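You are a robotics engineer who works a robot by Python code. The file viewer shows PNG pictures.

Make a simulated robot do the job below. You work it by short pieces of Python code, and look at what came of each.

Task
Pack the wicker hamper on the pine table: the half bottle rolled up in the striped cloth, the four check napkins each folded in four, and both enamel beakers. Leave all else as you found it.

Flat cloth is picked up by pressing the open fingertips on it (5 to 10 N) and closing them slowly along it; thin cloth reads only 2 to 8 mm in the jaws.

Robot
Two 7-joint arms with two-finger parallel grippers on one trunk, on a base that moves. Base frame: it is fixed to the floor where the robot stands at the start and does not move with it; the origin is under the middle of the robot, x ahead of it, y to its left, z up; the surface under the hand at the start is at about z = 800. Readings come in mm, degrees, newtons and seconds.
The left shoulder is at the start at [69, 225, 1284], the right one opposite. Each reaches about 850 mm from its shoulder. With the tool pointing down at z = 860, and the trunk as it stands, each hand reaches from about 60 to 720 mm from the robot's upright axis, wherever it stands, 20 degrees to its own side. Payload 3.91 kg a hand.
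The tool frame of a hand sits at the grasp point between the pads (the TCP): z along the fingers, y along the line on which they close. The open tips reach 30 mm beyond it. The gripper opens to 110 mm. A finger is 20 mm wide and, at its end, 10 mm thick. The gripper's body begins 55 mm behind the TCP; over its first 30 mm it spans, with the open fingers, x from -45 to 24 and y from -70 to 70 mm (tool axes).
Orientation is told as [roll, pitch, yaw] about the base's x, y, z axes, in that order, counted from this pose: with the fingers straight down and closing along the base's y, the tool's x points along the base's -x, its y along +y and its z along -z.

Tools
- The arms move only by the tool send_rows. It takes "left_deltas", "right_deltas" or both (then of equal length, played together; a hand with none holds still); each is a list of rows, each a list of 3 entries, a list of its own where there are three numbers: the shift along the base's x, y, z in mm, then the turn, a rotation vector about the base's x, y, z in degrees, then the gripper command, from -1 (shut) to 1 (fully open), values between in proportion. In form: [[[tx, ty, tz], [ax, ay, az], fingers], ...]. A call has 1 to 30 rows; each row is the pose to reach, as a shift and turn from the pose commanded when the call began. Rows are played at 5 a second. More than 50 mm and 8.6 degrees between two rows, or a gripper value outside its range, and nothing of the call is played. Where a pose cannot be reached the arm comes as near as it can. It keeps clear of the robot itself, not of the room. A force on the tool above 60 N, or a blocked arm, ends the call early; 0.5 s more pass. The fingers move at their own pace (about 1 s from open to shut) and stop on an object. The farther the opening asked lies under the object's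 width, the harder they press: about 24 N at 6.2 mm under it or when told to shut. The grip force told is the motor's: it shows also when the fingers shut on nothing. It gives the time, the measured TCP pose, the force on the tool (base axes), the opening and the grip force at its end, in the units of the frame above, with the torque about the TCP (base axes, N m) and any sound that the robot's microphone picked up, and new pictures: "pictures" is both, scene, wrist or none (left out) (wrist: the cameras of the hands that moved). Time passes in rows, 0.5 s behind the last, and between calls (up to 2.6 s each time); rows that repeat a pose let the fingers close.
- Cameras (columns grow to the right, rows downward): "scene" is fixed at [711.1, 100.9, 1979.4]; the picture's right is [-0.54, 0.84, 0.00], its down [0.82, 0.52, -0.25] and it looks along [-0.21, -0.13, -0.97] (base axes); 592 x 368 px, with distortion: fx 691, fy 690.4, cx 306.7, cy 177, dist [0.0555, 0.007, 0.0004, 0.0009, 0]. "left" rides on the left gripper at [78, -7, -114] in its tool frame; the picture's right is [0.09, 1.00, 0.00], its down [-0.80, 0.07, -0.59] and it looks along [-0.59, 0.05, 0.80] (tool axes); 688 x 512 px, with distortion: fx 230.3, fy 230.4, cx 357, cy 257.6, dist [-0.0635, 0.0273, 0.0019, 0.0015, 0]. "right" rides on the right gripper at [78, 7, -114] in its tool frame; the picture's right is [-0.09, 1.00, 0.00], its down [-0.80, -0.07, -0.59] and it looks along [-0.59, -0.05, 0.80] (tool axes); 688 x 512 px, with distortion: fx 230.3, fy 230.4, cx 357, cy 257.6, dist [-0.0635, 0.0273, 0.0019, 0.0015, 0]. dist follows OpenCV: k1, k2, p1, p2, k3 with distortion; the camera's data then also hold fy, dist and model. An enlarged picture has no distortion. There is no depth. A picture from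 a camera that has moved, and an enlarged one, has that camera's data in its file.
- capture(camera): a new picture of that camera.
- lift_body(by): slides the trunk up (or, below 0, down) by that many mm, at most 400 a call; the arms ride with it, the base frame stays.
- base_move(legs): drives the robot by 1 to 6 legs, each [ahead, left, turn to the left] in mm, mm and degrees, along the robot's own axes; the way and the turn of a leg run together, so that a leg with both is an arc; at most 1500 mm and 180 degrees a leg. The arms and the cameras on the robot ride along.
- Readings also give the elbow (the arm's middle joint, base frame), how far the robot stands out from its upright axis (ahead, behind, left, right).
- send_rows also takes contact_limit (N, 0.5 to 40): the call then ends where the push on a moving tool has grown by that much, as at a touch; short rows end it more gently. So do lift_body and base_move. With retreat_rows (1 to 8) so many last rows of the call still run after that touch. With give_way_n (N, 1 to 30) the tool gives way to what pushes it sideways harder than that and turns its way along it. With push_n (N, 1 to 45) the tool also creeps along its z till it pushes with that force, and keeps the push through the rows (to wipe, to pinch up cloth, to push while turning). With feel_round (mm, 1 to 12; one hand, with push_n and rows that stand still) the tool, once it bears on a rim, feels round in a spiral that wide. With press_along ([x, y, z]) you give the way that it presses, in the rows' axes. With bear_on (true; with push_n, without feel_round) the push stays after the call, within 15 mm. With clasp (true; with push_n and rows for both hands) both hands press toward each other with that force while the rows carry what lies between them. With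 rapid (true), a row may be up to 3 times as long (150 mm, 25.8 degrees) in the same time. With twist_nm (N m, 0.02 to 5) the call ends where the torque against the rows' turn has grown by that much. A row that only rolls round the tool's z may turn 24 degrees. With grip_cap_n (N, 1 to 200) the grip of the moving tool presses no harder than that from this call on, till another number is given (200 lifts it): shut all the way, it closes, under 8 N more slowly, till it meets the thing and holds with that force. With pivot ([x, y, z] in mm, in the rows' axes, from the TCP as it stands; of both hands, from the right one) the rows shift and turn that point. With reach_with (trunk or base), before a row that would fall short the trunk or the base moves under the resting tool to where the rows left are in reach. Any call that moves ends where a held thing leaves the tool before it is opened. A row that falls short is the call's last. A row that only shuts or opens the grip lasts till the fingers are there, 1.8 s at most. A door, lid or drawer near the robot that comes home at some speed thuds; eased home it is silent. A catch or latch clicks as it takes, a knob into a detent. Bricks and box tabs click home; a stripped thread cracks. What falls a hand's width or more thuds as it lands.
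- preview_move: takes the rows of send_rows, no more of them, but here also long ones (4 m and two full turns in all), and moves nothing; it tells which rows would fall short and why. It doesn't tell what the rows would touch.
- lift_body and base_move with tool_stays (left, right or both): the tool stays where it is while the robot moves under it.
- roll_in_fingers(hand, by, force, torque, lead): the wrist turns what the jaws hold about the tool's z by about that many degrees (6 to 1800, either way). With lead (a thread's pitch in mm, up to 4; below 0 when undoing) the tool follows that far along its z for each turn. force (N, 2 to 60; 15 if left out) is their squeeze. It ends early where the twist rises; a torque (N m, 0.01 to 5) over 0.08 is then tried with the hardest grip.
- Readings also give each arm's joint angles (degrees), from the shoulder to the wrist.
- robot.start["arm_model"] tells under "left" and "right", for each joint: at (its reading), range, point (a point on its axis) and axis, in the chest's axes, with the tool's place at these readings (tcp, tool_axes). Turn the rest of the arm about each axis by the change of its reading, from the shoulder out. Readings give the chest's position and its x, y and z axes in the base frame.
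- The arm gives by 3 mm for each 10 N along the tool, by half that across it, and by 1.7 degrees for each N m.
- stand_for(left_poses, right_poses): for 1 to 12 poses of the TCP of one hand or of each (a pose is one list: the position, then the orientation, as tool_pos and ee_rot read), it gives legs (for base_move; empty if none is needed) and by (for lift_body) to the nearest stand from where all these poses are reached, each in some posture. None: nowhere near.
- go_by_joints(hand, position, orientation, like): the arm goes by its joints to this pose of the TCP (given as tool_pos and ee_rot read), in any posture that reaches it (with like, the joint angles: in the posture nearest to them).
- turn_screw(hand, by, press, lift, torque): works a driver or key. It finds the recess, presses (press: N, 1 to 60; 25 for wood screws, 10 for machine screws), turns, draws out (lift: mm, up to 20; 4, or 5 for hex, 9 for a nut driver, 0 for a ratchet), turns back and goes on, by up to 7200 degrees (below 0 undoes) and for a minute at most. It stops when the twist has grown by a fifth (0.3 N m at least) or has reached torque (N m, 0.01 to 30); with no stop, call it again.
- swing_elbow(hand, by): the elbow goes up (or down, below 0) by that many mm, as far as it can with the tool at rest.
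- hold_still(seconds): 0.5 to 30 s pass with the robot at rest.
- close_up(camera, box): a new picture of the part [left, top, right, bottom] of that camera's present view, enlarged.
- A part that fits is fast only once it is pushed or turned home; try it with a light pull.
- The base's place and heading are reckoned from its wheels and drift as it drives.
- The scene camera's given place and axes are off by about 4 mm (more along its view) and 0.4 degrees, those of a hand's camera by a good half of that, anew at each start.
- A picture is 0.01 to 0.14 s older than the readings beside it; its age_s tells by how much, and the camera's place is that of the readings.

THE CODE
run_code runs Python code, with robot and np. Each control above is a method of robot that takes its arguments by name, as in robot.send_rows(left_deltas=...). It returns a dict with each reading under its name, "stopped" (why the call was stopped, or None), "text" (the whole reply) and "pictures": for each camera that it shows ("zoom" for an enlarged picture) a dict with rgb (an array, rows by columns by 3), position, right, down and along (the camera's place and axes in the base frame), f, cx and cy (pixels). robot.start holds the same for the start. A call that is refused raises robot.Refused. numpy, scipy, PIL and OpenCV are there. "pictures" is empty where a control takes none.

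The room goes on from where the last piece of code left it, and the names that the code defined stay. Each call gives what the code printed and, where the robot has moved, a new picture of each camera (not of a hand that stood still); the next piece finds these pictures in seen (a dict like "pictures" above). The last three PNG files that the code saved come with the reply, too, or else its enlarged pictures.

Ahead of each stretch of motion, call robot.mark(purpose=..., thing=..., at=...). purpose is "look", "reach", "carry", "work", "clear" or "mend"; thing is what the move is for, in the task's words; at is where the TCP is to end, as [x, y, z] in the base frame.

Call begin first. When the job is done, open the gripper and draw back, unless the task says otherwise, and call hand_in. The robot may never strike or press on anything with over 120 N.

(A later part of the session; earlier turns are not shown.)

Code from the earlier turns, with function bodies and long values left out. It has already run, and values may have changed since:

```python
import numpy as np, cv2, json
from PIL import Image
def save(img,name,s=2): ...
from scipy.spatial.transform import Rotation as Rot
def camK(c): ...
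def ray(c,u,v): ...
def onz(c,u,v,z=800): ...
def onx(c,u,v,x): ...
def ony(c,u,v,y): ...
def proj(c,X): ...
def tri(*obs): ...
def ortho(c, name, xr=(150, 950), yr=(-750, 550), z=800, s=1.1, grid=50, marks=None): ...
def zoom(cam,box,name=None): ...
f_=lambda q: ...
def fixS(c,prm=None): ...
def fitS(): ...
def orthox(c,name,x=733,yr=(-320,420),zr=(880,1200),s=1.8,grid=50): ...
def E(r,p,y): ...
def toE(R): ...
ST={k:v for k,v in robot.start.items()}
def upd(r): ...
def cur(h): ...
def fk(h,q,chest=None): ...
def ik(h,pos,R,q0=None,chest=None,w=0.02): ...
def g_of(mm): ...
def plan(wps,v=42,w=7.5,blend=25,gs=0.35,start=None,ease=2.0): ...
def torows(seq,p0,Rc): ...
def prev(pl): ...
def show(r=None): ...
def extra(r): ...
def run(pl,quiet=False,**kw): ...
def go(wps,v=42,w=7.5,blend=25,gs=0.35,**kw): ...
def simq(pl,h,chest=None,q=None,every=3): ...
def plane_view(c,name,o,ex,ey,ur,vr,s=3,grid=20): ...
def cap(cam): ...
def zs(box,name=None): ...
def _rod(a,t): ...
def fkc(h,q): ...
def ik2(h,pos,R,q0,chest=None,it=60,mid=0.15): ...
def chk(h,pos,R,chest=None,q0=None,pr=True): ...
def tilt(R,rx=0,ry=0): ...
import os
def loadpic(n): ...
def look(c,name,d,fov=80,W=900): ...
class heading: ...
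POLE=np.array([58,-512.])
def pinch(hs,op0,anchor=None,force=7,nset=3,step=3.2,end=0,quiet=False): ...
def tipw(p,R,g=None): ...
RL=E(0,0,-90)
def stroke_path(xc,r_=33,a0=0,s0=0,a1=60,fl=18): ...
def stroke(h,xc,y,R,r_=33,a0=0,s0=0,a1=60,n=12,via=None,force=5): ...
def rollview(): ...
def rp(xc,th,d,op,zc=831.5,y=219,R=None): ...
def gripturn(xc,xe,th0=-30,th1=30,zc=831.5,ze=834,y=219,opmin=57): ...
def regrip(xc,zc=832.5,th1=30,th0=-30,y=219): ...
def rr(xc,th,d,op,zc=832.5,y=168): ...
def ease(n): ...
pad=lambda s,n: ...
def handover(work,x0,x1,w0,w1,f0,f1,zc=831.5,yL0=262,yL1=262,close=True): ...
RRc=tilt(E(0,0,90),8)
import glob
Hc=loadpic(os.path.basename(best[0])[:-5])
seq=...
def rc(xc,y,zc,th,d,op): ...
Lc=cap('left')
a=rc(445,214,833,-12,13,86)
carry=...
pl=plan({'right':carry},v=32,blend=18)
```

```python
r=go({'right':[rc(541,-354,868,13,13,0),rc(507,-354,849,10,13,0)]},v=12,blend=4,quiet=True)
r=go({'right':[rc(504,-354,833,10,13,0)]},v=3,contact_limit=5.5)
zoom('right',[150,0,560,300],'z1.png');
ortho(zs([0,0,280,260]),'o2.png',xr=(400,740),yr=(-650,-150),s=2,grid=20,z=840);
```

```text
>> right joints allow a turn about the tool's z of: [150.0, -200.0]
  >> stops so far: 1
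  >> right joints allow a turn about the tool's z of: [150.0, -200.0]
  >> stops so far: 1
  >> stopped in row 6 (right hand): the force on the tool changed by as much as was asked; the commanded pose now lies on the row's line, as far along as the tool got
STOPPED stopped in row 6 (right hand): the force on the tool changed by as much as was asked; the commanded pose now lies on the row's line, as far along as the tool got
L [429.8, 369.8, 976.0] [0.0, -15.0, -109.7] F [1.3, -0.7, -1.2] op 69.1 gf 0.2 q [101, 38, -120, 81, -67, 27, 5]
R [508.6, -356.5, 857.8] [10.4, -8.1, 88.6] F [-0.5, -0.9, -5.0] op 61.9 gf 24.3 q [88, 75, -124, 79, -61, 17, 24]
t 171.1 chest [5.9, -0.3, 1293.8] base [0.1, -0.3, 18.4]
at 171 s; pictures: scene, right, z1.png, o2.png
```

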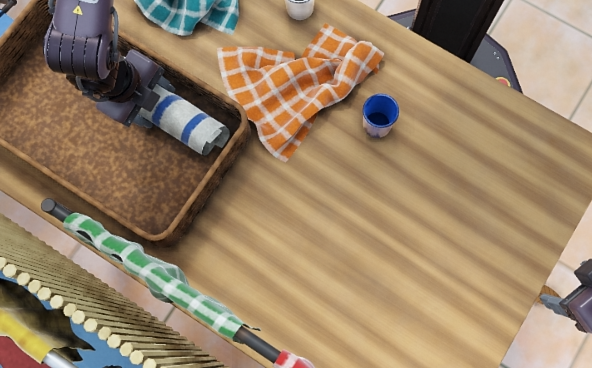

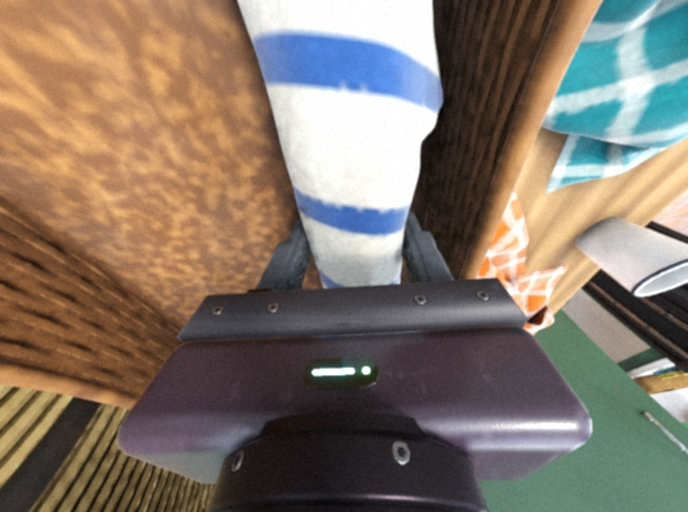

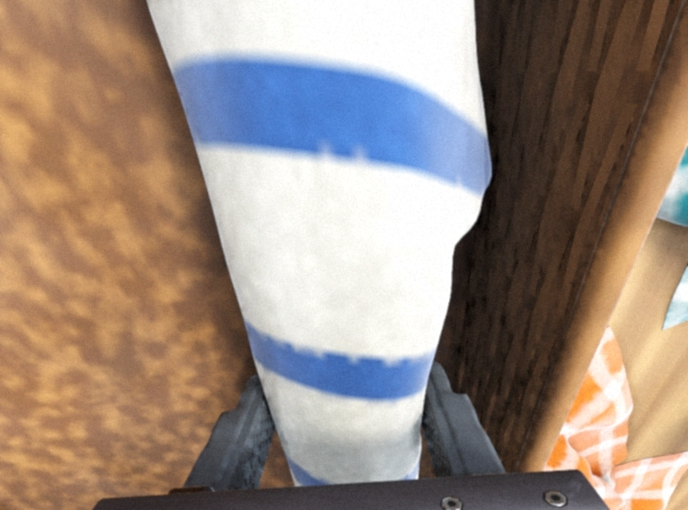

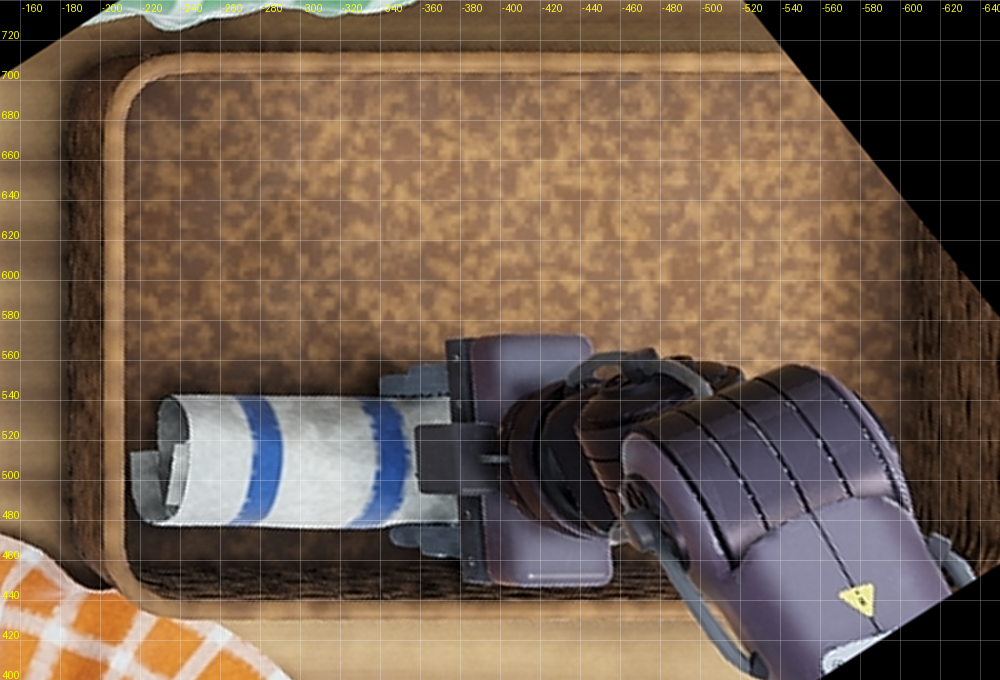

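```python
p,Rc=cur('right');zt=Rc.as_matrix()[:,2]
p2=p+[-1,0,-2]
seq=[(p2,Rc,-1),(p2,Rc,-1)]
r=run({'right':seq})
robot.mark(purpose='clear',thing='half bottle rolled in the striped cloth',at=[float(x) for x in p2-zt*85])
p2,Rc=cur('right')
seq=[(p2,Rc,g_of(60)),(p2,Rc,g_of(67)),(p2,Rc,g_of(75))]
seq+=plan({'right':[(p2-zt*40,Rc,g_of(78)),(p2-zt*85,Rc,g_of(78))]},v=22,start={'right':seq[-1]})['right']
r=run({'right':seq})
zoom('right',[150,0,560,300],'z1.png');
ortho(zs([0,0,280,260]),'o2.png',xr=(400,740),yr=(-650,-150),s=2,grid=20,z=840);
```

```text
>> right joints allow a turn about the tool's z of: [150.0, -200.0]
  >> stops so far: 1
L [429.7, 370.1, 976.2] [0.1, -15.0, -109.7] F [1.4, -0.8, -1.7] op 69.1 gf 0.1 q [101, 38, -120, 81, -67, 27, 5]
R [507.8, -356.4, 857.5] [10.1, -8.2, 88.5] F [1.6, -0.6, -1.8] op 61.9 gf 23.8 q [88, 76, -124, 79, -61, 17, 24]
t 171.5 chest [5.6, 0.0, 1293.9] base [0.1, -0.3, 18.4]
  >> right joints allow a turn about the tool's z of: [150.0, -190.0]
  >> stops so far: 1
L [429.5, 370.0, 976.2] [0.1, -15.0, -109.7] F [1.4, -1.2, -1.0] op 69.1 gf 0.1 q [101, 38, -120, 81, -67, 27, 5]
R [523.0, -368.8, 937.4] [10.2, -7.9, 88.5] F [-1.3, -0.4, 0.4] op 76.9 gf 0.1 q [98, 80, -118, 80, -77, 16, 18]
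t 175.3 chest [5.2, 0.1, 1293.8] base [0.1, -0.3, 18.4]
at 175 s; pictures: scene, right, z1.png, o2.png
```

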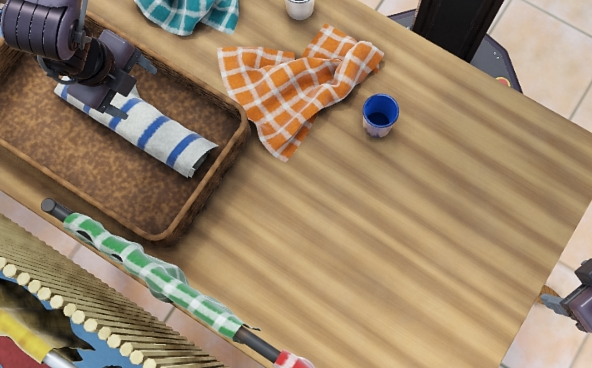

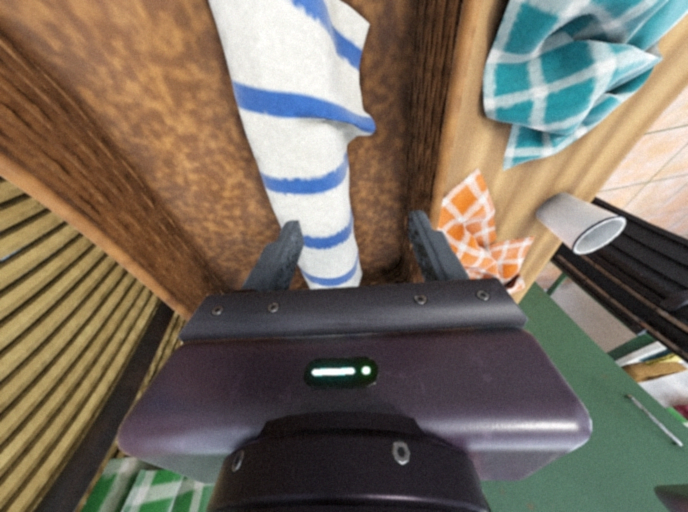

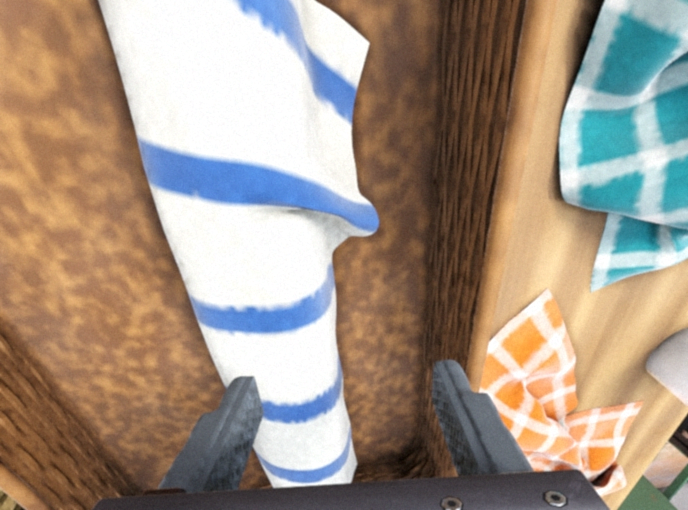

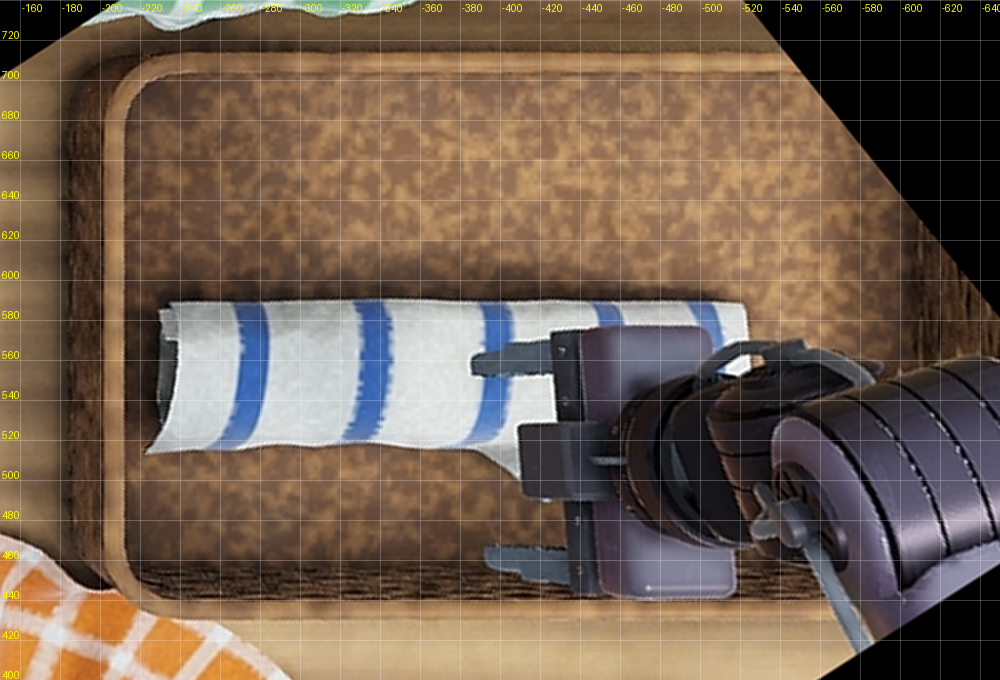

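```python
robot.mark(purpose='mend',thing='half bottle rolled in the striped cloth',at=[float(x) for x in rc(555,-354,840,-12,13,0)[0]])
r=go({'right':[rc(555,-354,840,-10,-42,98)]},v=20)
zoom('right',[150,0,560,300],'z1.png');
ortho(cap('right'),'o1.png',xr=(440,700),yr=(-560,-200),s=2.5,grid=20,z=840);
ortho(zs([0,0,280,260]),'o2.png',xr=(400,740),yr=(-650,-150),s=2,grid=20,z=840);
```

```text
>> right joints allow a turn about the tool's z of: [150.0, -190.0]
  >> stops so far: 1
L [429.5, 369.9, 976.1] [0.0, -15.0, -109.7] F [1.2, -1.1, -0.7] op 69.1 gf 0.1 q [101, 38, -120, 81, -67, 27, 5]
R [541.9, -363.8, 910.3] [-10.5, -7.7, 91.5] F [0.0, 0.8, -0.3] op 99.1 gf 0.1 q [94, 92, -118, 94, -54, 2, 20]
t 177.0 chest [4.8, -0.0, 1293.8] base [0.1, -0.3, 18.4]
at 177 s; pictures: scene, right, z1.png, o1.png, o2.png
```

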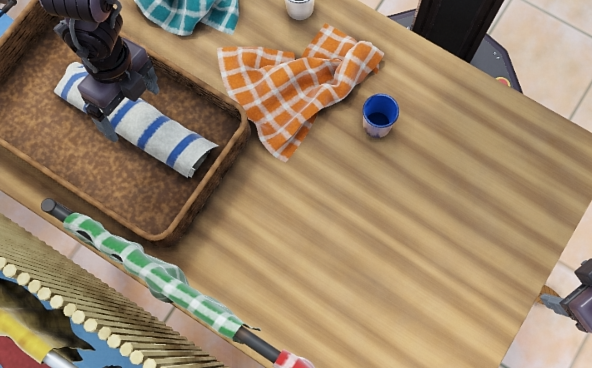

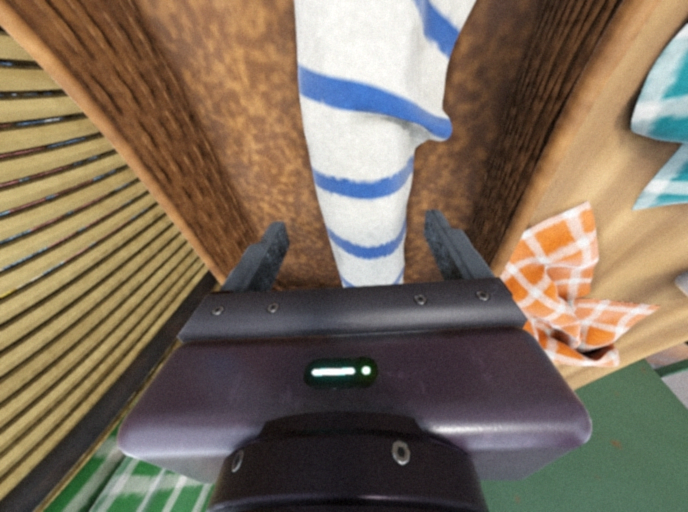

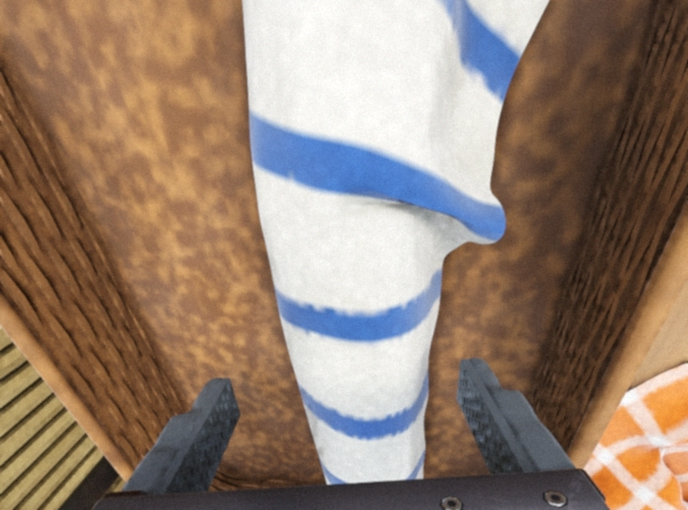

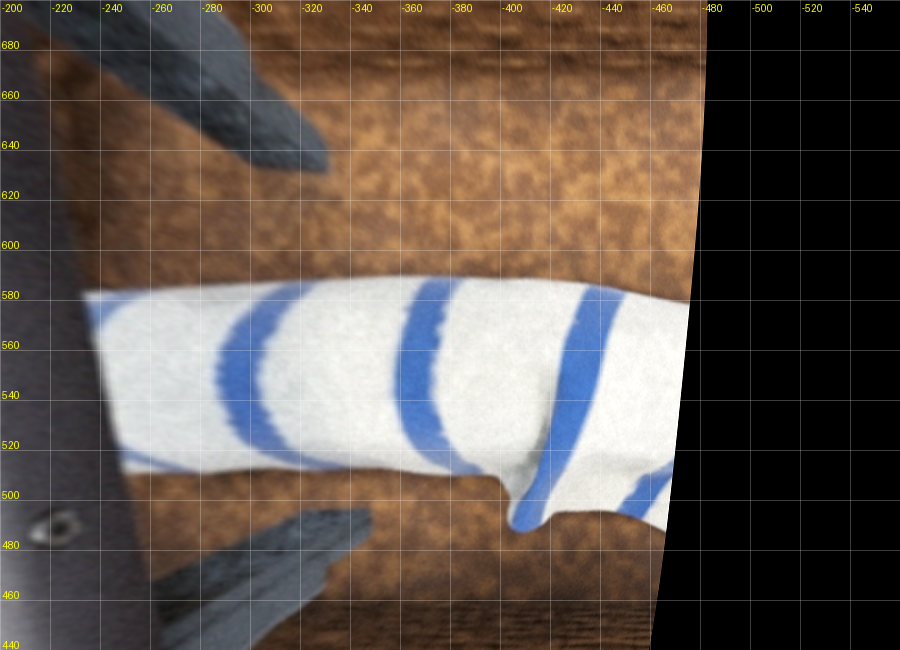

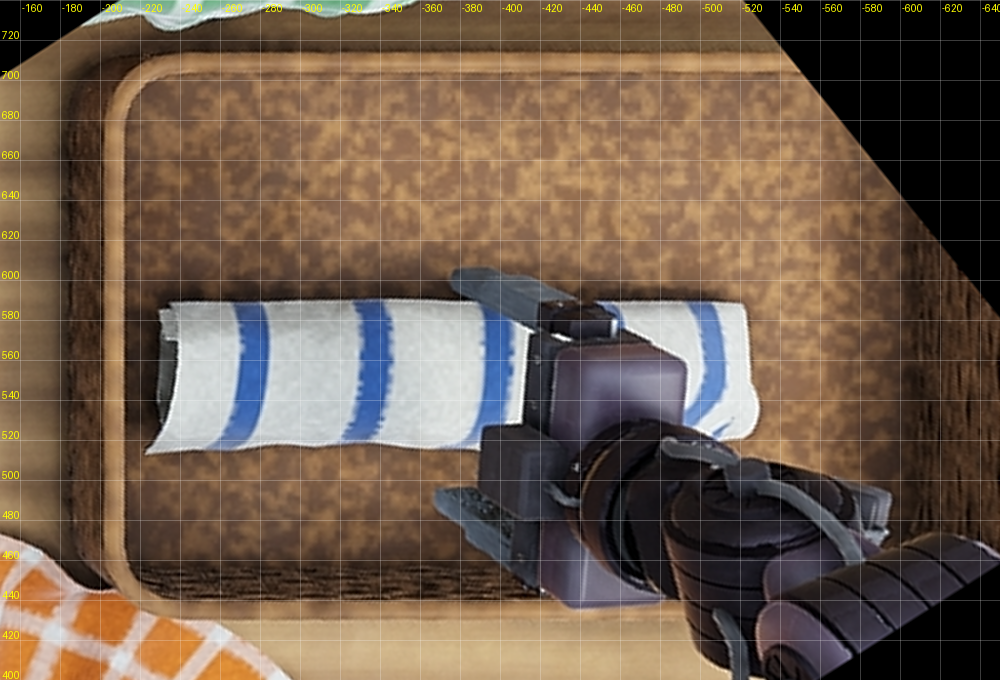

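```python
a=rc(553,-354,840,-12,13,88)
pl=plan({'right':[a]},v=16);pl['right']+=[(a[0],a[1],g_of(68)),(a[0],a[1],-1)]
r=run(pl)
if not r['stopped'] and ST['right_opening']>58:
    robot.mark(purpose='carry',thing='half bottle rolled in the striped cloth',at=[float(x) for x in rc(650,-354,840,-10,13,0)[0]])
    r=go({'right':[rc(558,-354,868,-12,13,0),rc(652,-354,868,-10,13,0),rc(650,-354,841,-10,13,0)]},v=16,blend=8)
    ortho(zs([0,0,280,260]),'o2.png',xr=(400,740),yr=(-650,-150),s=2,grid=20,z=840);zoom('right',[150,0,560,300],'z1.png')
```

```text
>> left_mean force: [1.17, -1.14, -0.79]
  >> right_mean force: [0.37, 1.17, -1.54]
  >> right joints allow a turn about the tool's z of: [150.0, -190.0]
  >> stops so far: 1
L [429.5, 370.1, 976.1] [0.0, -15.0, -109.7] F [1.0, -1.2, -0.8] op 69.1 gf 0.1 q [101, 38, -120, 81, -67, 27, 5]
R [549.6, -356.9, 856.9] [-11.9, -8.2, 91.7] F [0.7, 1.1, -1.1] op 63.2 gf 23.8 q [86, 85, -122, 90, -40, 3, 22]
t 180.8 chest [5.0, 0.2, 1293.9] base [0.1, -0.3, 18.4]
  >> right joints allow a turn about the tool's z of: [160.0, -200.0]
  >> stops so far: 1
L [429.7, 370.0, 976.3] [0.1, -15.0, -109.7] F [-1.6, 1.6, -0.8] op 69.1 gf 0.1 q [101, 38, -120, 81, -67, 27, 5]
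R [647.1, -356.4, 857.6] [-10.4, -7.9, 91.0] F [0.7, 0.0, -5.7] op 63.2 gf 23.8 q [84, 67, -121, 65, -42, 16, 24]
t 183.5 chest [6.4, -0.2, 1292.8] base [0.1, -0.3, 18.4]
at 183 s; pictures: scene, right, o2.png, z1.png
```

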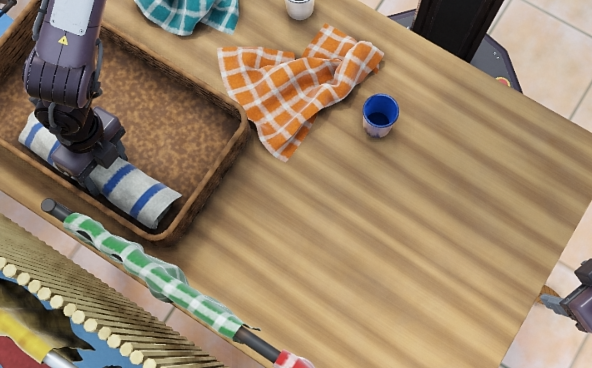

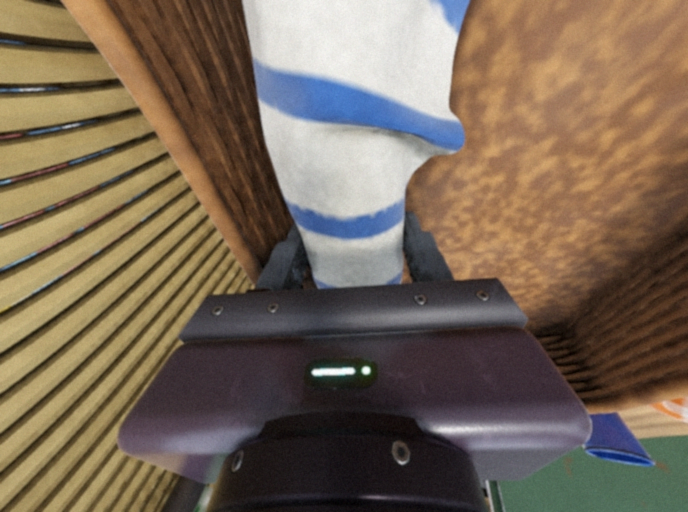

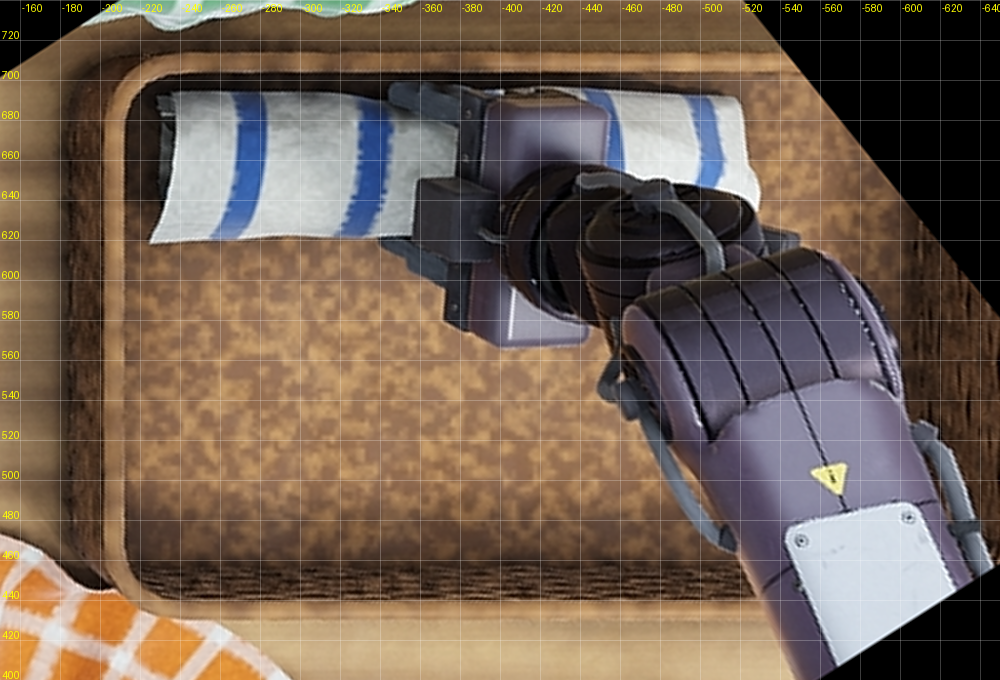

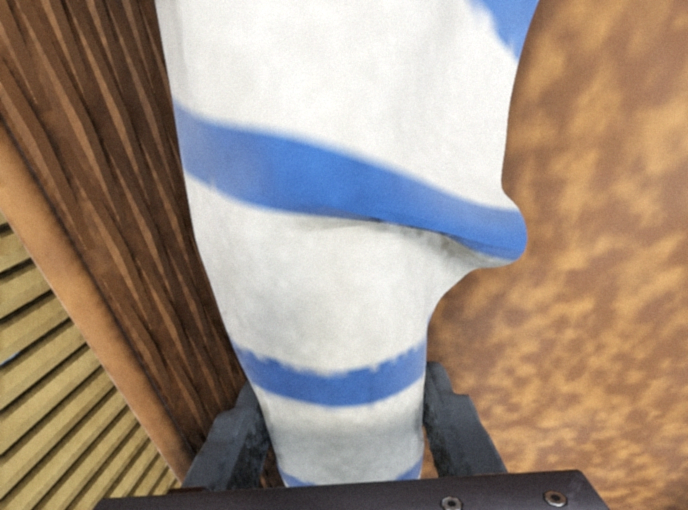

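```python
p,Rc=cur('right');zt=Rc.as_matrix()[:,2]
p2=p+[0,0,-2.5]
robot.mark(purpose='clear',thing='half bottle rolled in the striped cloth',at=[float(x) for x in p2-zt*85])
seq=[(p2,Rc,-1),(p2,Rc,-1),(p2,Rc,g_of(61)),(p2,Rc,g_of(67)),(p2+[-1.5,0,0],Rc,g_of(73))]
seq+=plan({'right':[(p2-zt*35+[-1.5,0,0],Rc,g_of(76)),(p2-zt*90,Rc,g_of(76))]},v=18,start={'right':seq[-1]})['right']
r=run({'right':seq})
zoom('right',[150,0,560,300],'z1.png');
ortho(zs([0,0,280,260]),'o2.png',xr=(400,740),yr=(-650,-150),s=2,grid=20,z=840);
```

```text
>> right joints allow a turn about the tool's z of: [160.0, -190.0]
  >> stops so far: 1
L [429.5, 370.0, 976.0] [0.0, -15.0, -109.7] F [-1.0, -0.7, -2.0] op 69.1 gf 0.0 q [101, 38, -120, 81, -67, 27, 5]
R [631.5, -368.4, 942.3] [-10.0, -7.6, 91.3] F [1.0, -0.8, -1.4] op 76.5 gf 0.1 q [100, 76, -121, 74, -57, 12, 19]
t 186.1 chest [5.3, 0.1, 1293.9] base [0.1, -0.3, 18.4]
at 186 s; pictures: scene, right, z1.png, o2.png
```

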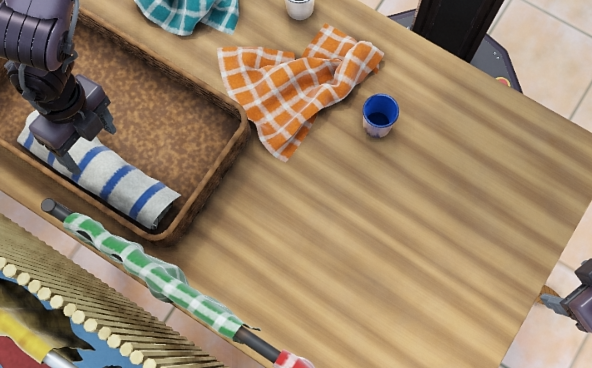

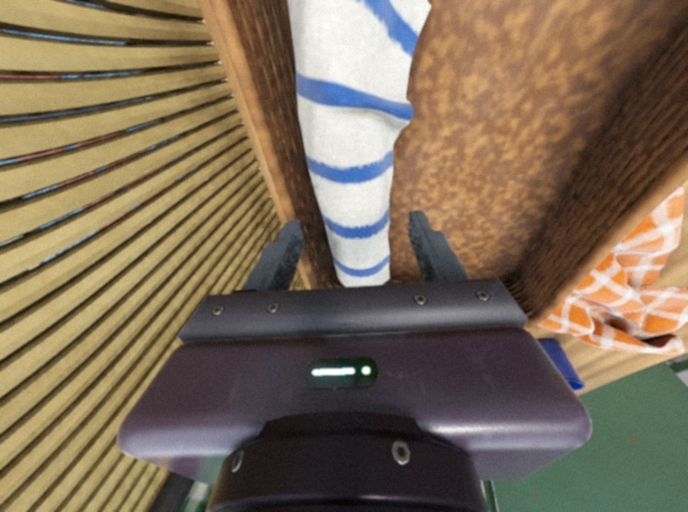

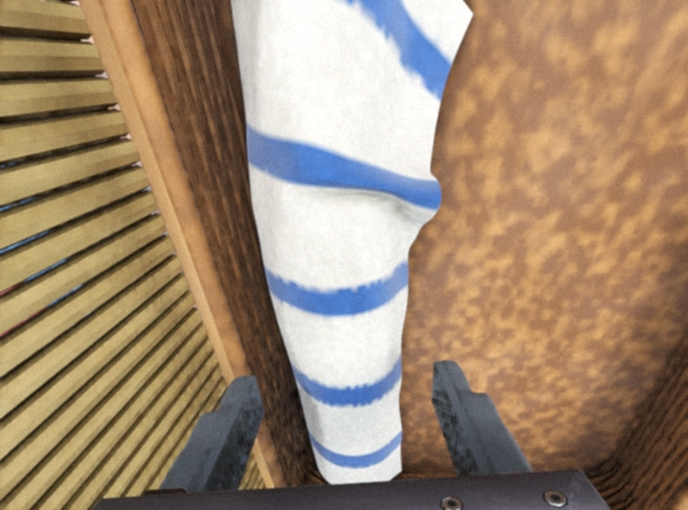

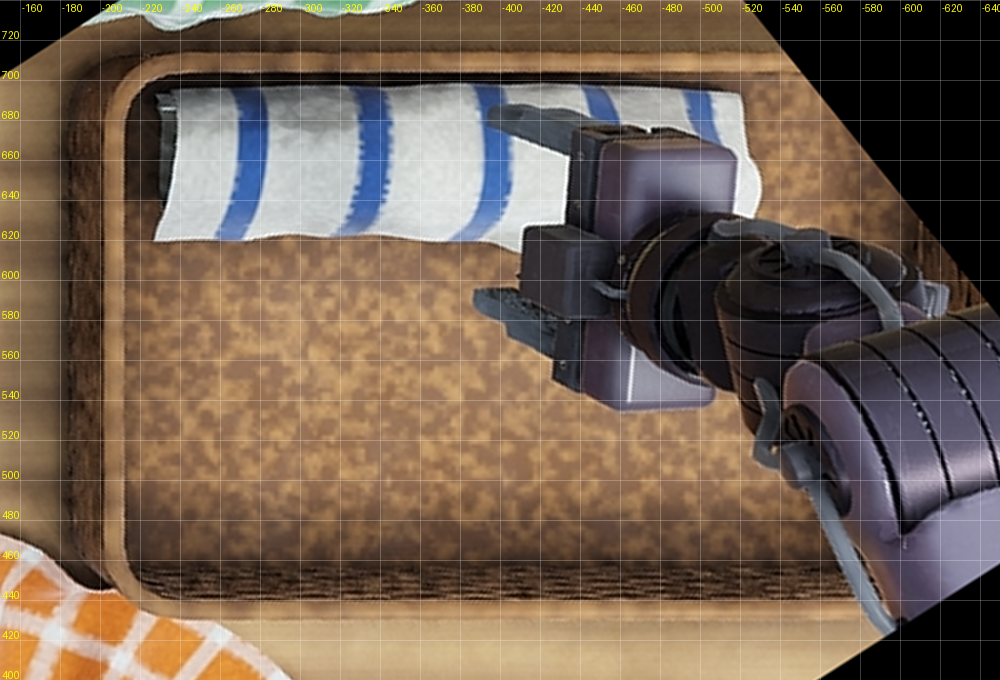

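```python
def ZX(z,x):
    z=np.array(z,float);z/=np.linalg.norm(z);x=np.array(x,float);x-=z*(x@z);x/=np.linalg.norm(x)
    return Rot.from_matrix(np.stack([x,np.cross(z,x),z],1))
def side(h,az,pitch):
    """tool points forward-inward by az, camera on top, then pitched about y (90 = down)"""
    s=-1 if h=='left' else 1;a=np.radians(az)
    return Rot.from_euler('y',pitch,degrees=True)*ZX([np.cos(a),s*np.sin(a),0],[0,0,1])
sets={
'red':[('left',tipw([745,295,1003],side('left',40,10))),('right',tipw([745,100,1003],side('right',40,10)))],
'green':[('left',tipw([745,-10,1003],side('left',35,10))),('right',tipw([745,-205,1003],side('right',40,10)))],
'hang':[('left',tipw([420,315,1085],side('left',35,35))),('right',tipw([420,65,1085],side('right',35,35)))],
'foldfar':[('left',tipw([590,315,905],side('left',30,60))),('right',tipw([590,65,905],side('right',30,60)))],
'foldend':[('left',tipw([425,315,812],side('left',30,85))),('right',tipw([425,65,812],side('right',30,85)))],
'pinch':[('right',tipw([490,65,801],E(0,0,90)))],
'high':[('right',tipw([520,-100,1085],tilt(E(0,0,90),0,-20))),('right',tipw([535,-400,1085],tilt(E(0,0,90),-25,-10)))],
'hamper':[('right',tipw([535,-220,900],tilt(E(0,0,90),-15))),('right',tipw([535,-520,815],E(0,0,90)))]}
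for dx,th,dz in((0,0,0),(0,5,-90),(0,10,-60),(80,0,0),(80,5,0),(80,0,50)):
  with heading(th,dz,dx):
    out=[]
    for k,v in sets.items():
        s=''
        for h,(p,R,_) in v:
            q,ep,er,mg,el=ik2(h,p,R,[85,40,-115,90,-45,0,0],it=45)
            s+=f' {h[0]}{"X%d"%ep if ep>2 or er>1 else round(mg)}'+(f'/p{np.linalg.norm(el[:2]-POLE):.0f}' if h=='right' and np.linalg.norm(el[:2]-POLE)<230 else '')
        out.append(k+':'+s)
    print((dx,th,dz),' | '.join(out))
```

```text
(0, 0, 0) red: l43 r35 | green: l37 r41 | hang: l13 r6 | foldfar: l43 r44 | foldend: l42 r44 | pinch: r13 | high: r13 r4/p217 | hamper: r10 r20
(0, 5, -90) red: l43 r39 | green: l39 r43/p212 | hang: l13 r1 | foldfar: l43 r45 | foldend: l30 r36 | pinch: r13 | high: r11 rX22/p206 | hamper: r8 r11/p212
(0, 10, -60) red: l43 r38 | green: l35 r43/p225 | hang: l15 rX18 | foldfar: l43 r44 | foldend: l33 r35 | pinch: r14 | high: r9 rX49/p207 | hamper: r7 r15/p218
(80, 0, 0) red: l42 r34 | green: l35 r41 | hang: l4 rX19 | foldfar: l43 r42 | foldend: l40 r38 | pinch: r14 | high: r13 r1 | hamper: r10 r22/p226
(80, 5, 0) red: l41 r34 | green: l35 r41 | hang: l5 rX38 | foldfar: l43 r38 | foldend: l41 r34 | pinch: r15 | high: r11 rX37 | hamper: r9 r24/p230
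(80, 0, 50) red: l41 r34 | green: l34 r40 | hang: l8 rX3 | foldfar: l42 r42 | foldend: l41 r41 | pinch: r16 | high: r13 r3 | hamper: r10 r28
at 186 s; pictures: none, as the robot has not moved
```

```python
zl=zoom('left',[545,340,688,512],'z1.png')
fs=sorted(glob.glob('pics/*_left.json'))
cand=[f for f in fs if abs(json.load(open(f))['position'][2]-908)<8]
print(cand)
Lk=loadpic(os.path.basename(cand[0])[:-5])
a=orthox(Lk,None,x=733,yr=(-300,380),zr=(900,1200),s=2);b=orthox(Lk,None,x=752,yr=(-300,380),zr=(900,1200),s=2)
im=np.vstack([a,b]);Image.fromarray((255*(im/255.)**0.6).astype(np.uint8)).save('o1.png')
a=orthox(Hc,None,x=733,yr=(-300,380),zr=(900,1200),s=2);b=orthox(loadpic('033_right'),None,x=733,yr=(-300,380),zr=(900,1200),s=2)
Image.fromarray(np.vstack([a,b])).save('o2.png')
```

```text
['pics/038_left.json', 'pics/040_left.json']
at 186 s; pictures: z1.png, o1.png, o2.png
```

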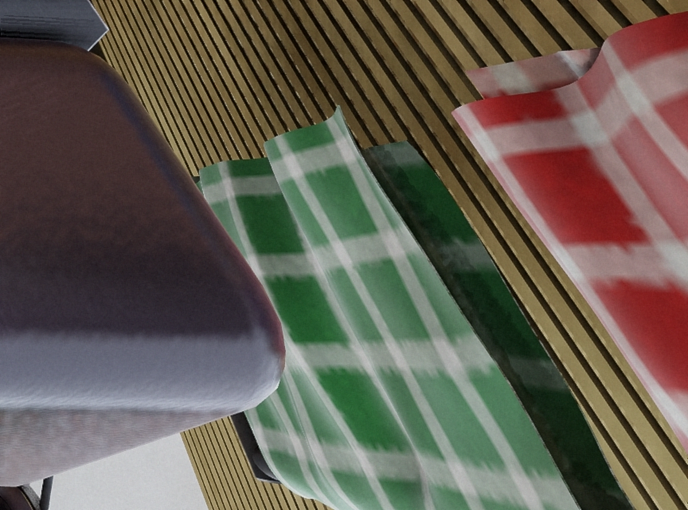

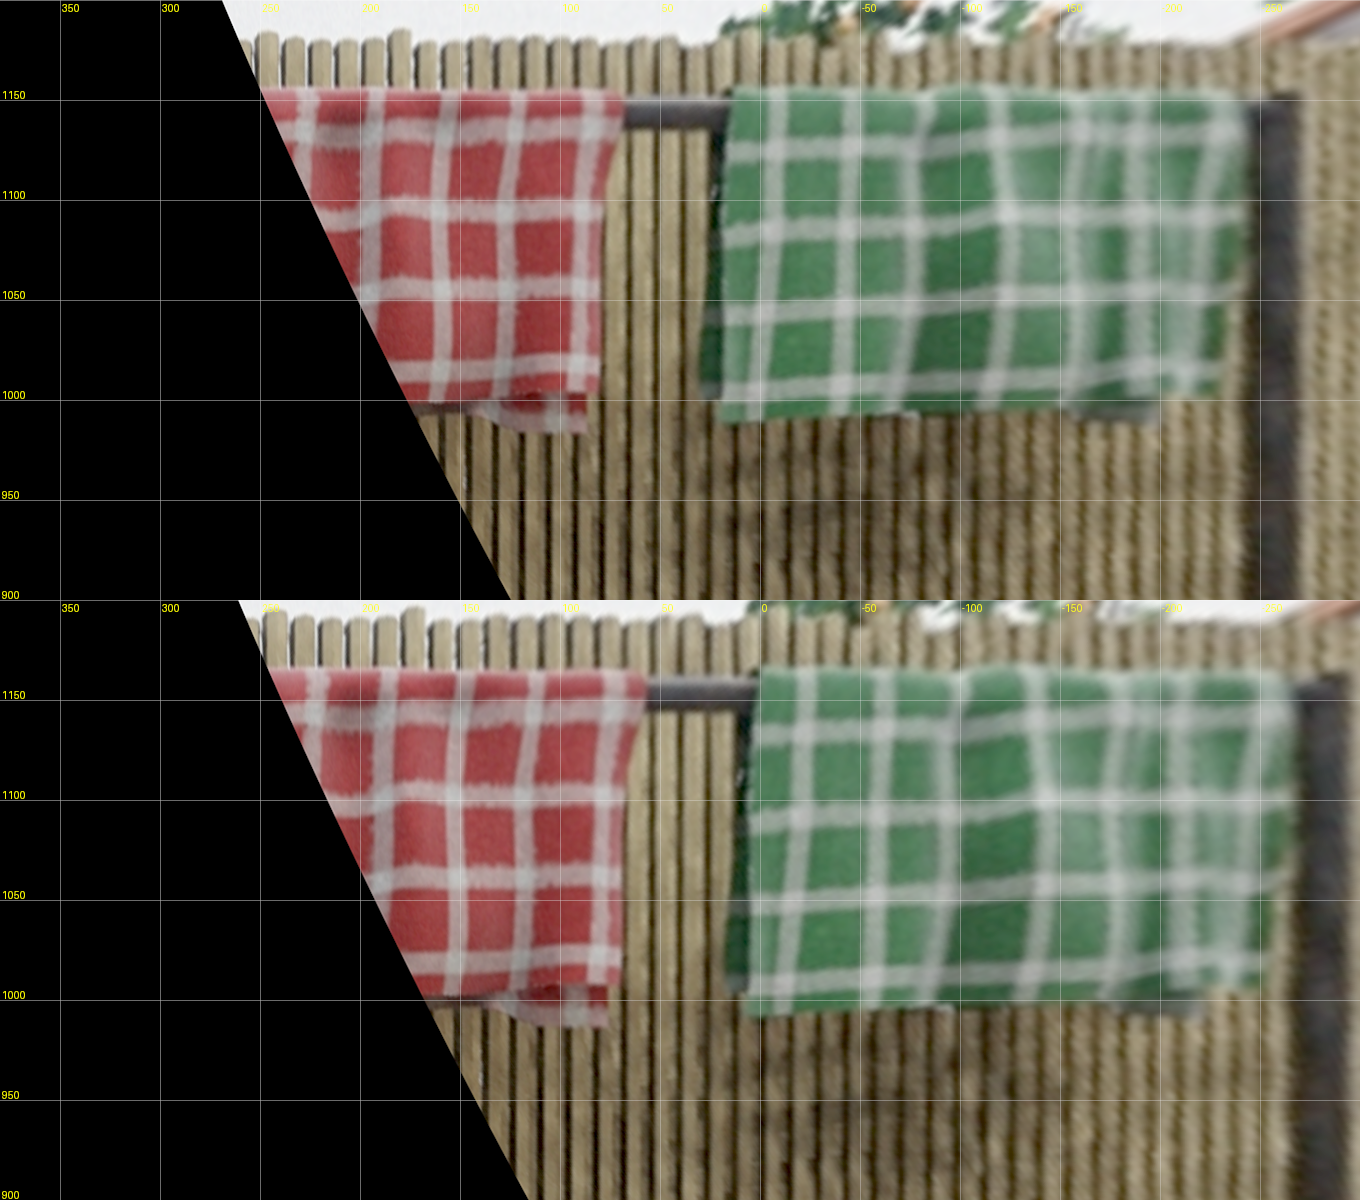

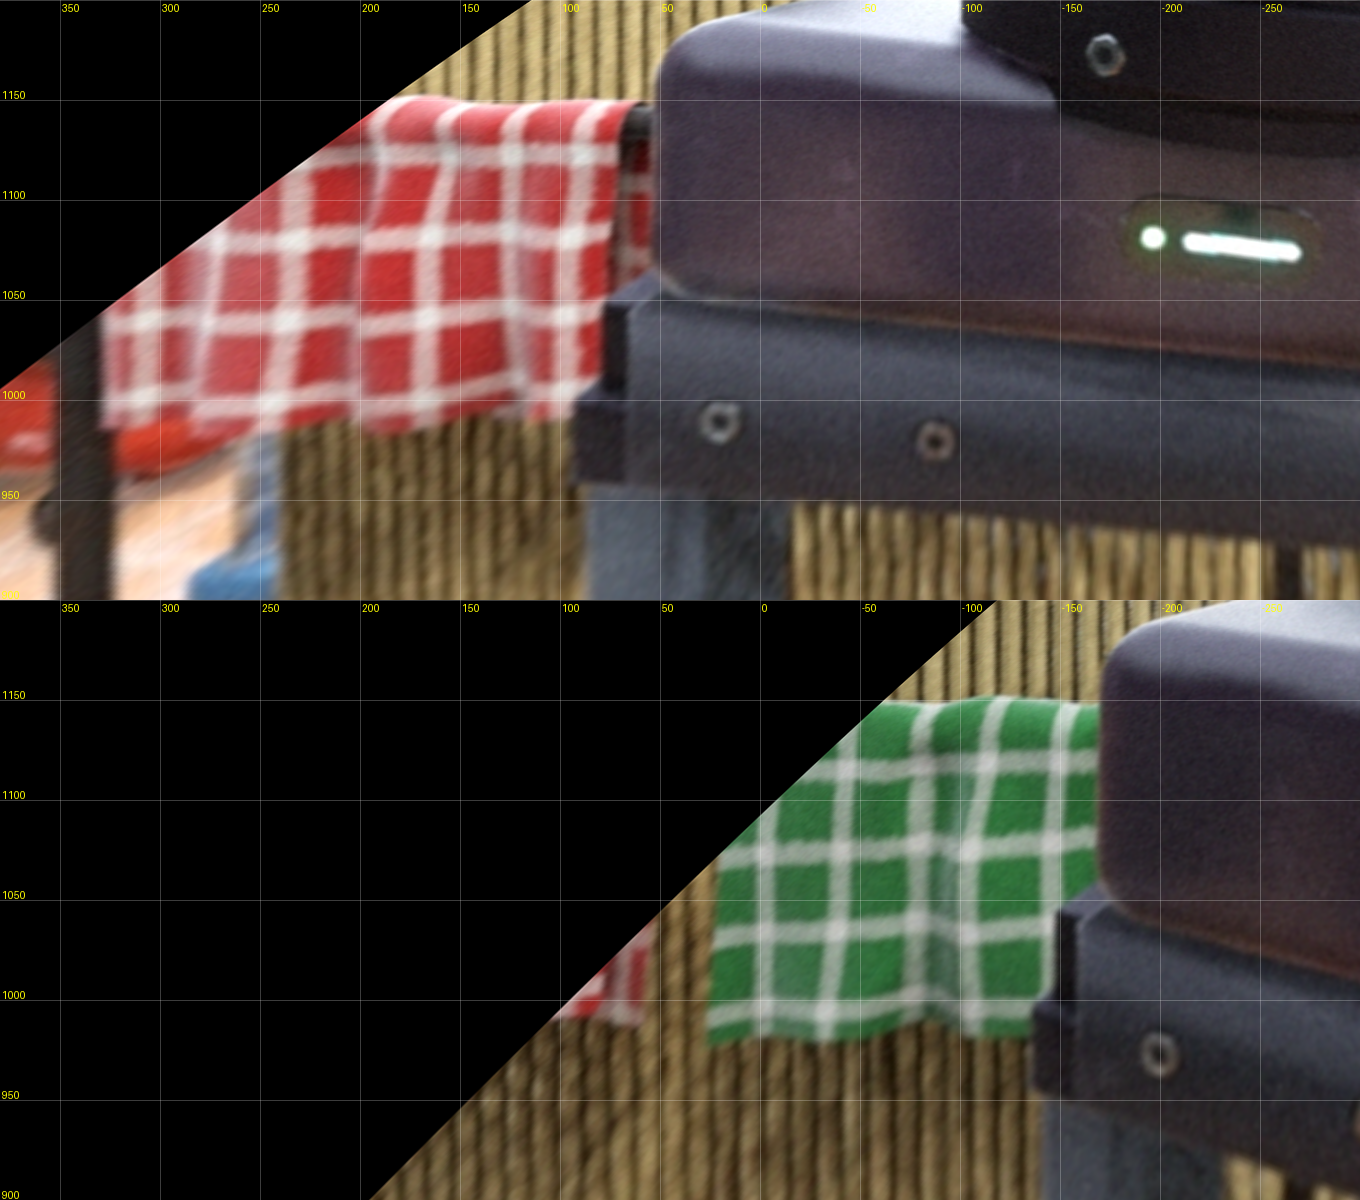

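```python
def top(h,th,lat=0):
    return tilt(E(0,0,-90 if h=='left' else 90),(-lat if h=='left' else lat),th)
sets={
'red':[('left',tipw([744,298,1135],top('left',-32,0))),('right',tipw([744,105,1135],top('right',-32,15)))],
'redup':[('left',tipw([720,298,1185],top('left',-40,0))),('right',tipw([720,105,1185],top('right',-40,15)))],
'green':[('left',tipw([744,-15,1135],top('left',-32,15))),('right',tipw([744,-205,1135],top('right',-32,0)))],
'back':[('left',tipw([560,290,1150],top('left',-55,0))),('right',tipw([560,95,1150],top('right',-55,15)))],
'touch':[('left',tipw([590,290,965],top('left',-40,0))),('right',tipw([590,95,965],top('right',-40,15)))],
'end':[('left',tipw([420,290,812],top('left',-38,0))),('right',tipw([420,95,812],top('right',-38,15)))],
'gend':[('left',tipw([500,90,812],top('left',-38,15))),('right',tipw([500,-100,812],top('right',-38,0)))],
'pinch':[('right',tipw([500,190,801],E(0,-15,180))),('right',tipw([580,-5,801],E(0,-15,180)))],
'hamper':[('right',tipw([535,-220,1040],E(0,-15,180))),('right',tipw([535,-500,815],tilt(E(0,-10,180),30)))]}
for dx,th,dz in((0,8,0),(0,8,60),(0,8,110),(0,18,60),(80,5,60),(80,5,110)):
  with heading(th,dz,dx):
    out=[]
    for k,v in sets.items():
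        s=''
        for h,(p,R,_) in v:
            q,ep,er,mg,el=ik2(h,p,R,[85,40,-115,90,-45,0,30],it=45)
            s+=f' {h[0]}{"X%d"%ep if ep>2 or er>1 else round(mg)}'+(f'/p{np.linalg.norm(el[:2]-POLE):.0f}' if h=='right' and np.linalg.norm(el[:2]-POLE)<230 else '')
        out.append(k+':'+s)
    print((dx,th,dz),' | '.join(out))
```

```text
(0, 8, 0) red: l20 r22 | redup: l22 r22 | green: l7 r16 | back: l22 r15 | touch: l42 r33 | end: l29 r36 | gend: l44 r35 | pinch: rX82 rX16 | hamper: r5 rX11
(0, 8, 60) red: l25 r26 | redup: l27 r26 | green: l9 r20 | back: l22 r16 | touch: l48 r45 | end: l40 r32 | gend: l43 r37 | pinch: rX83 rX36 | hamper: r7 rX33
(0, 8, 110) red: l29 r29 | redup: l32 r30 | green: l9 r25 | back: l24 r25 | touch: l47 r45 | end: l41 r32 | gend: l43 r36 | pinch: rX83 rX55 | hamper: r9 rX68
(0, 18, 60) red: l16 r25 | redup: l29 r23 | green: lX96 r18 | back: l31 r11 | touch: l48 r44 | end: l42 r29 | gend: l43 r36 | pinch: rX15 r4 | hamper: r5 rX23
(80, 5, 60) red: l22 r23 | redup: l23 r22 | green: l26 r17 | back: l4 r12 | touch: l29 r39 | end: l31 r21 | gend: l40 r26 | pinch: rX132 r14 | hamper: r8 r8
(80, 5, 110) red: l27 r27 | redup: l28 r25 | green: l30 r22 | back: l7 r10 | touch: l35 r44 | end: l39 r22 | gend: l40 r28 | pinch: rX153 rX6 | hamper: r10 rX19
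at 186 s; pictures: none, as the robot has not moved
```

```python
print(ST['right_elbow'])
robot.mark(purpose='reach',thing='red check napkin',at=[728,105,1160])
r=upd(robot.base_move(legs=[[0,0,-10.4]],tool_stays='both'));extra(r);show();print(r['stopped'],ST['right_elbow'])
TL=top('left',-32,0);TR=top('right',-32,15)
def back(w,d,g=None): return (w[0]-d*w[1].as_matrix()[:,2],w[1],g)
gl=tipw([744,298,1135],TL);gr=tipw([744,105,1135],TR)
pl=plan({'left':[([500,345,1090],top('left',-25,0),g_of(60)),([610,305,1225],TL,g_of(50)),back(gl,75,g_of(50))],
         'right':[([560,-230,1070],top('right',-25,10),g_of(60)),([610,30,1220],TR,g_of(50)),back(gr,75,g_of(50))]},blend=35)
pr=prev(pl);simq(pl,'right');simq(pl,'left');
```

```text
[311.0, -437.0, 1299.0]
  >> stops so far: 1
L [429.7, 369.9, 975.9] [-0.1, -14.9, -109.7] F [0.8, 1.2, -0.5] op 69.1 gf 0.0 q [104, 57, -120, 91, -69, 22, 6]
R [630.8, -368.5, 942.5] [-10.1, -7.8, 91.3] F [-1.5, 1.2, -0.9] op 76.5 gf 0.2 q [94, 57, -118, 66, -56, 16, 20]
t 188.2 chest [5.6, 0.3, 1293.9] base [1.1, -0.5, 7.7]
None [308.0, -430.0, 1299.0]
every row is in reach
0 [ 625. -357.  953.] [  96.   59. -117.   70.  -56.   14.   22.] 0.0 0.0 elbow [ 303. -435. 1302.]
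3 [ 583. -275. 1028.] [ 104.   70. -111.  100.  -60.   -1.   35.] 0.0 0.0 elbow [ 255. -469. 1316.]
6 [ 569. -183. 1097.] [ 109.   65. -106.  111.  -64.   -6.   51.] 0.0 0.0 elbow [ 274. -454. 1337.]
9 [ 589.  -78. 1157.] [ 112.   47. -101.  106.  -67.   -5.   63.] 0.0 0.0 elbow [ 330. -390. 1374.]
12 [ 618.   22. 1212.] [115.  29. -98.  90. -68.  -2.  67.] 0.0 0.0 elbow [ 365. -304. 1405.]
15 [ 690.   78. 1221.] [ 113.   12. -102.   62.  -65.    4.   58.] 0.0 0.0 elbow [ 380. -215. 1406.]
0 [436. 368. 986.] [ 105.   58. -119.   93.  -69.   20.    9.] 0.0 0.0 elbow [ 178.  499. 1328.]
3 [ 477.  353. 1053.] [ 111.   62. -114.  105.  -66.    4.   28.] 0.0 0.0 elbow [ 152.  509. 1341.]
6 [ 520.  338. 1114.] [ 115.   58. -110.  106.  -67.   -4.   39.] 0.0 0.0 elbow [ 167.  498. 1360.]
9 [ 564.  322. 1169.] [ 118.   50. -108.   97.  -69.   -0.   39.] 0.0 0.0 elbow [ 195.  475. 1384.]
12 [ 614.  306. 1218.] [ 119.   41. -106.   84.  -69.    3.   37.] 0.0 0.0 elbow [ 226.  442. 1406.]
15 [ 688.  298. 1224.] [ 116.   26. -109.   59.  -66.    9.   29.] 0.0 0.0 elbow [ 276.  381. 1408.]
at 188 s; pictures: scene
```

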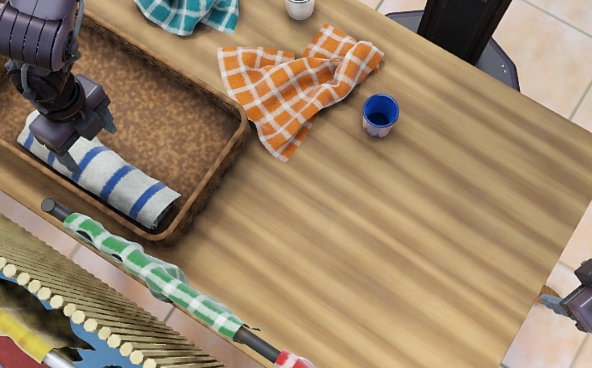

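```python
r=run(pl);print(ST['right_elbow'],ST['left_elbow'])
Lc=cap('left');Rc_=cap('right')
zl=zoom('left',[220,60,500,300],'z1.png');zr=zoom('right',[220,60,500,300],'z2.png')
```

```text
>> left joints allow a turn about the tool's z of: [220.0, -160.0]
  >> right joints allow a turn about the tool's z of: [130.0, -260.0]
  >> stops so far: 1
L [688.3, 298.5, 1223.6] [31.7, 0.0, -90.1] F [-1.5, 1.8, 2.6] op 49.9 gf 0.0 q [115, 27, -107, 60, -68, 8, 28]
R [690.8, 77.1, 1220.5] [-33.0, -12.6, 98.1] F [0.8, 2.7, -0.5] op 51.5 gf 0.0 q [112, 12, -100, 64, -66, 2, 58]
t 192.6 chest [6.5, 1.6, 1293.9] base [1.0, -0.4, 7.8]
[379.0, -221.0, 1405.0] [272.0, 385.0, 1407.0]
at 193 s; pictures: scene, right, left, z1.png, z2.png
```

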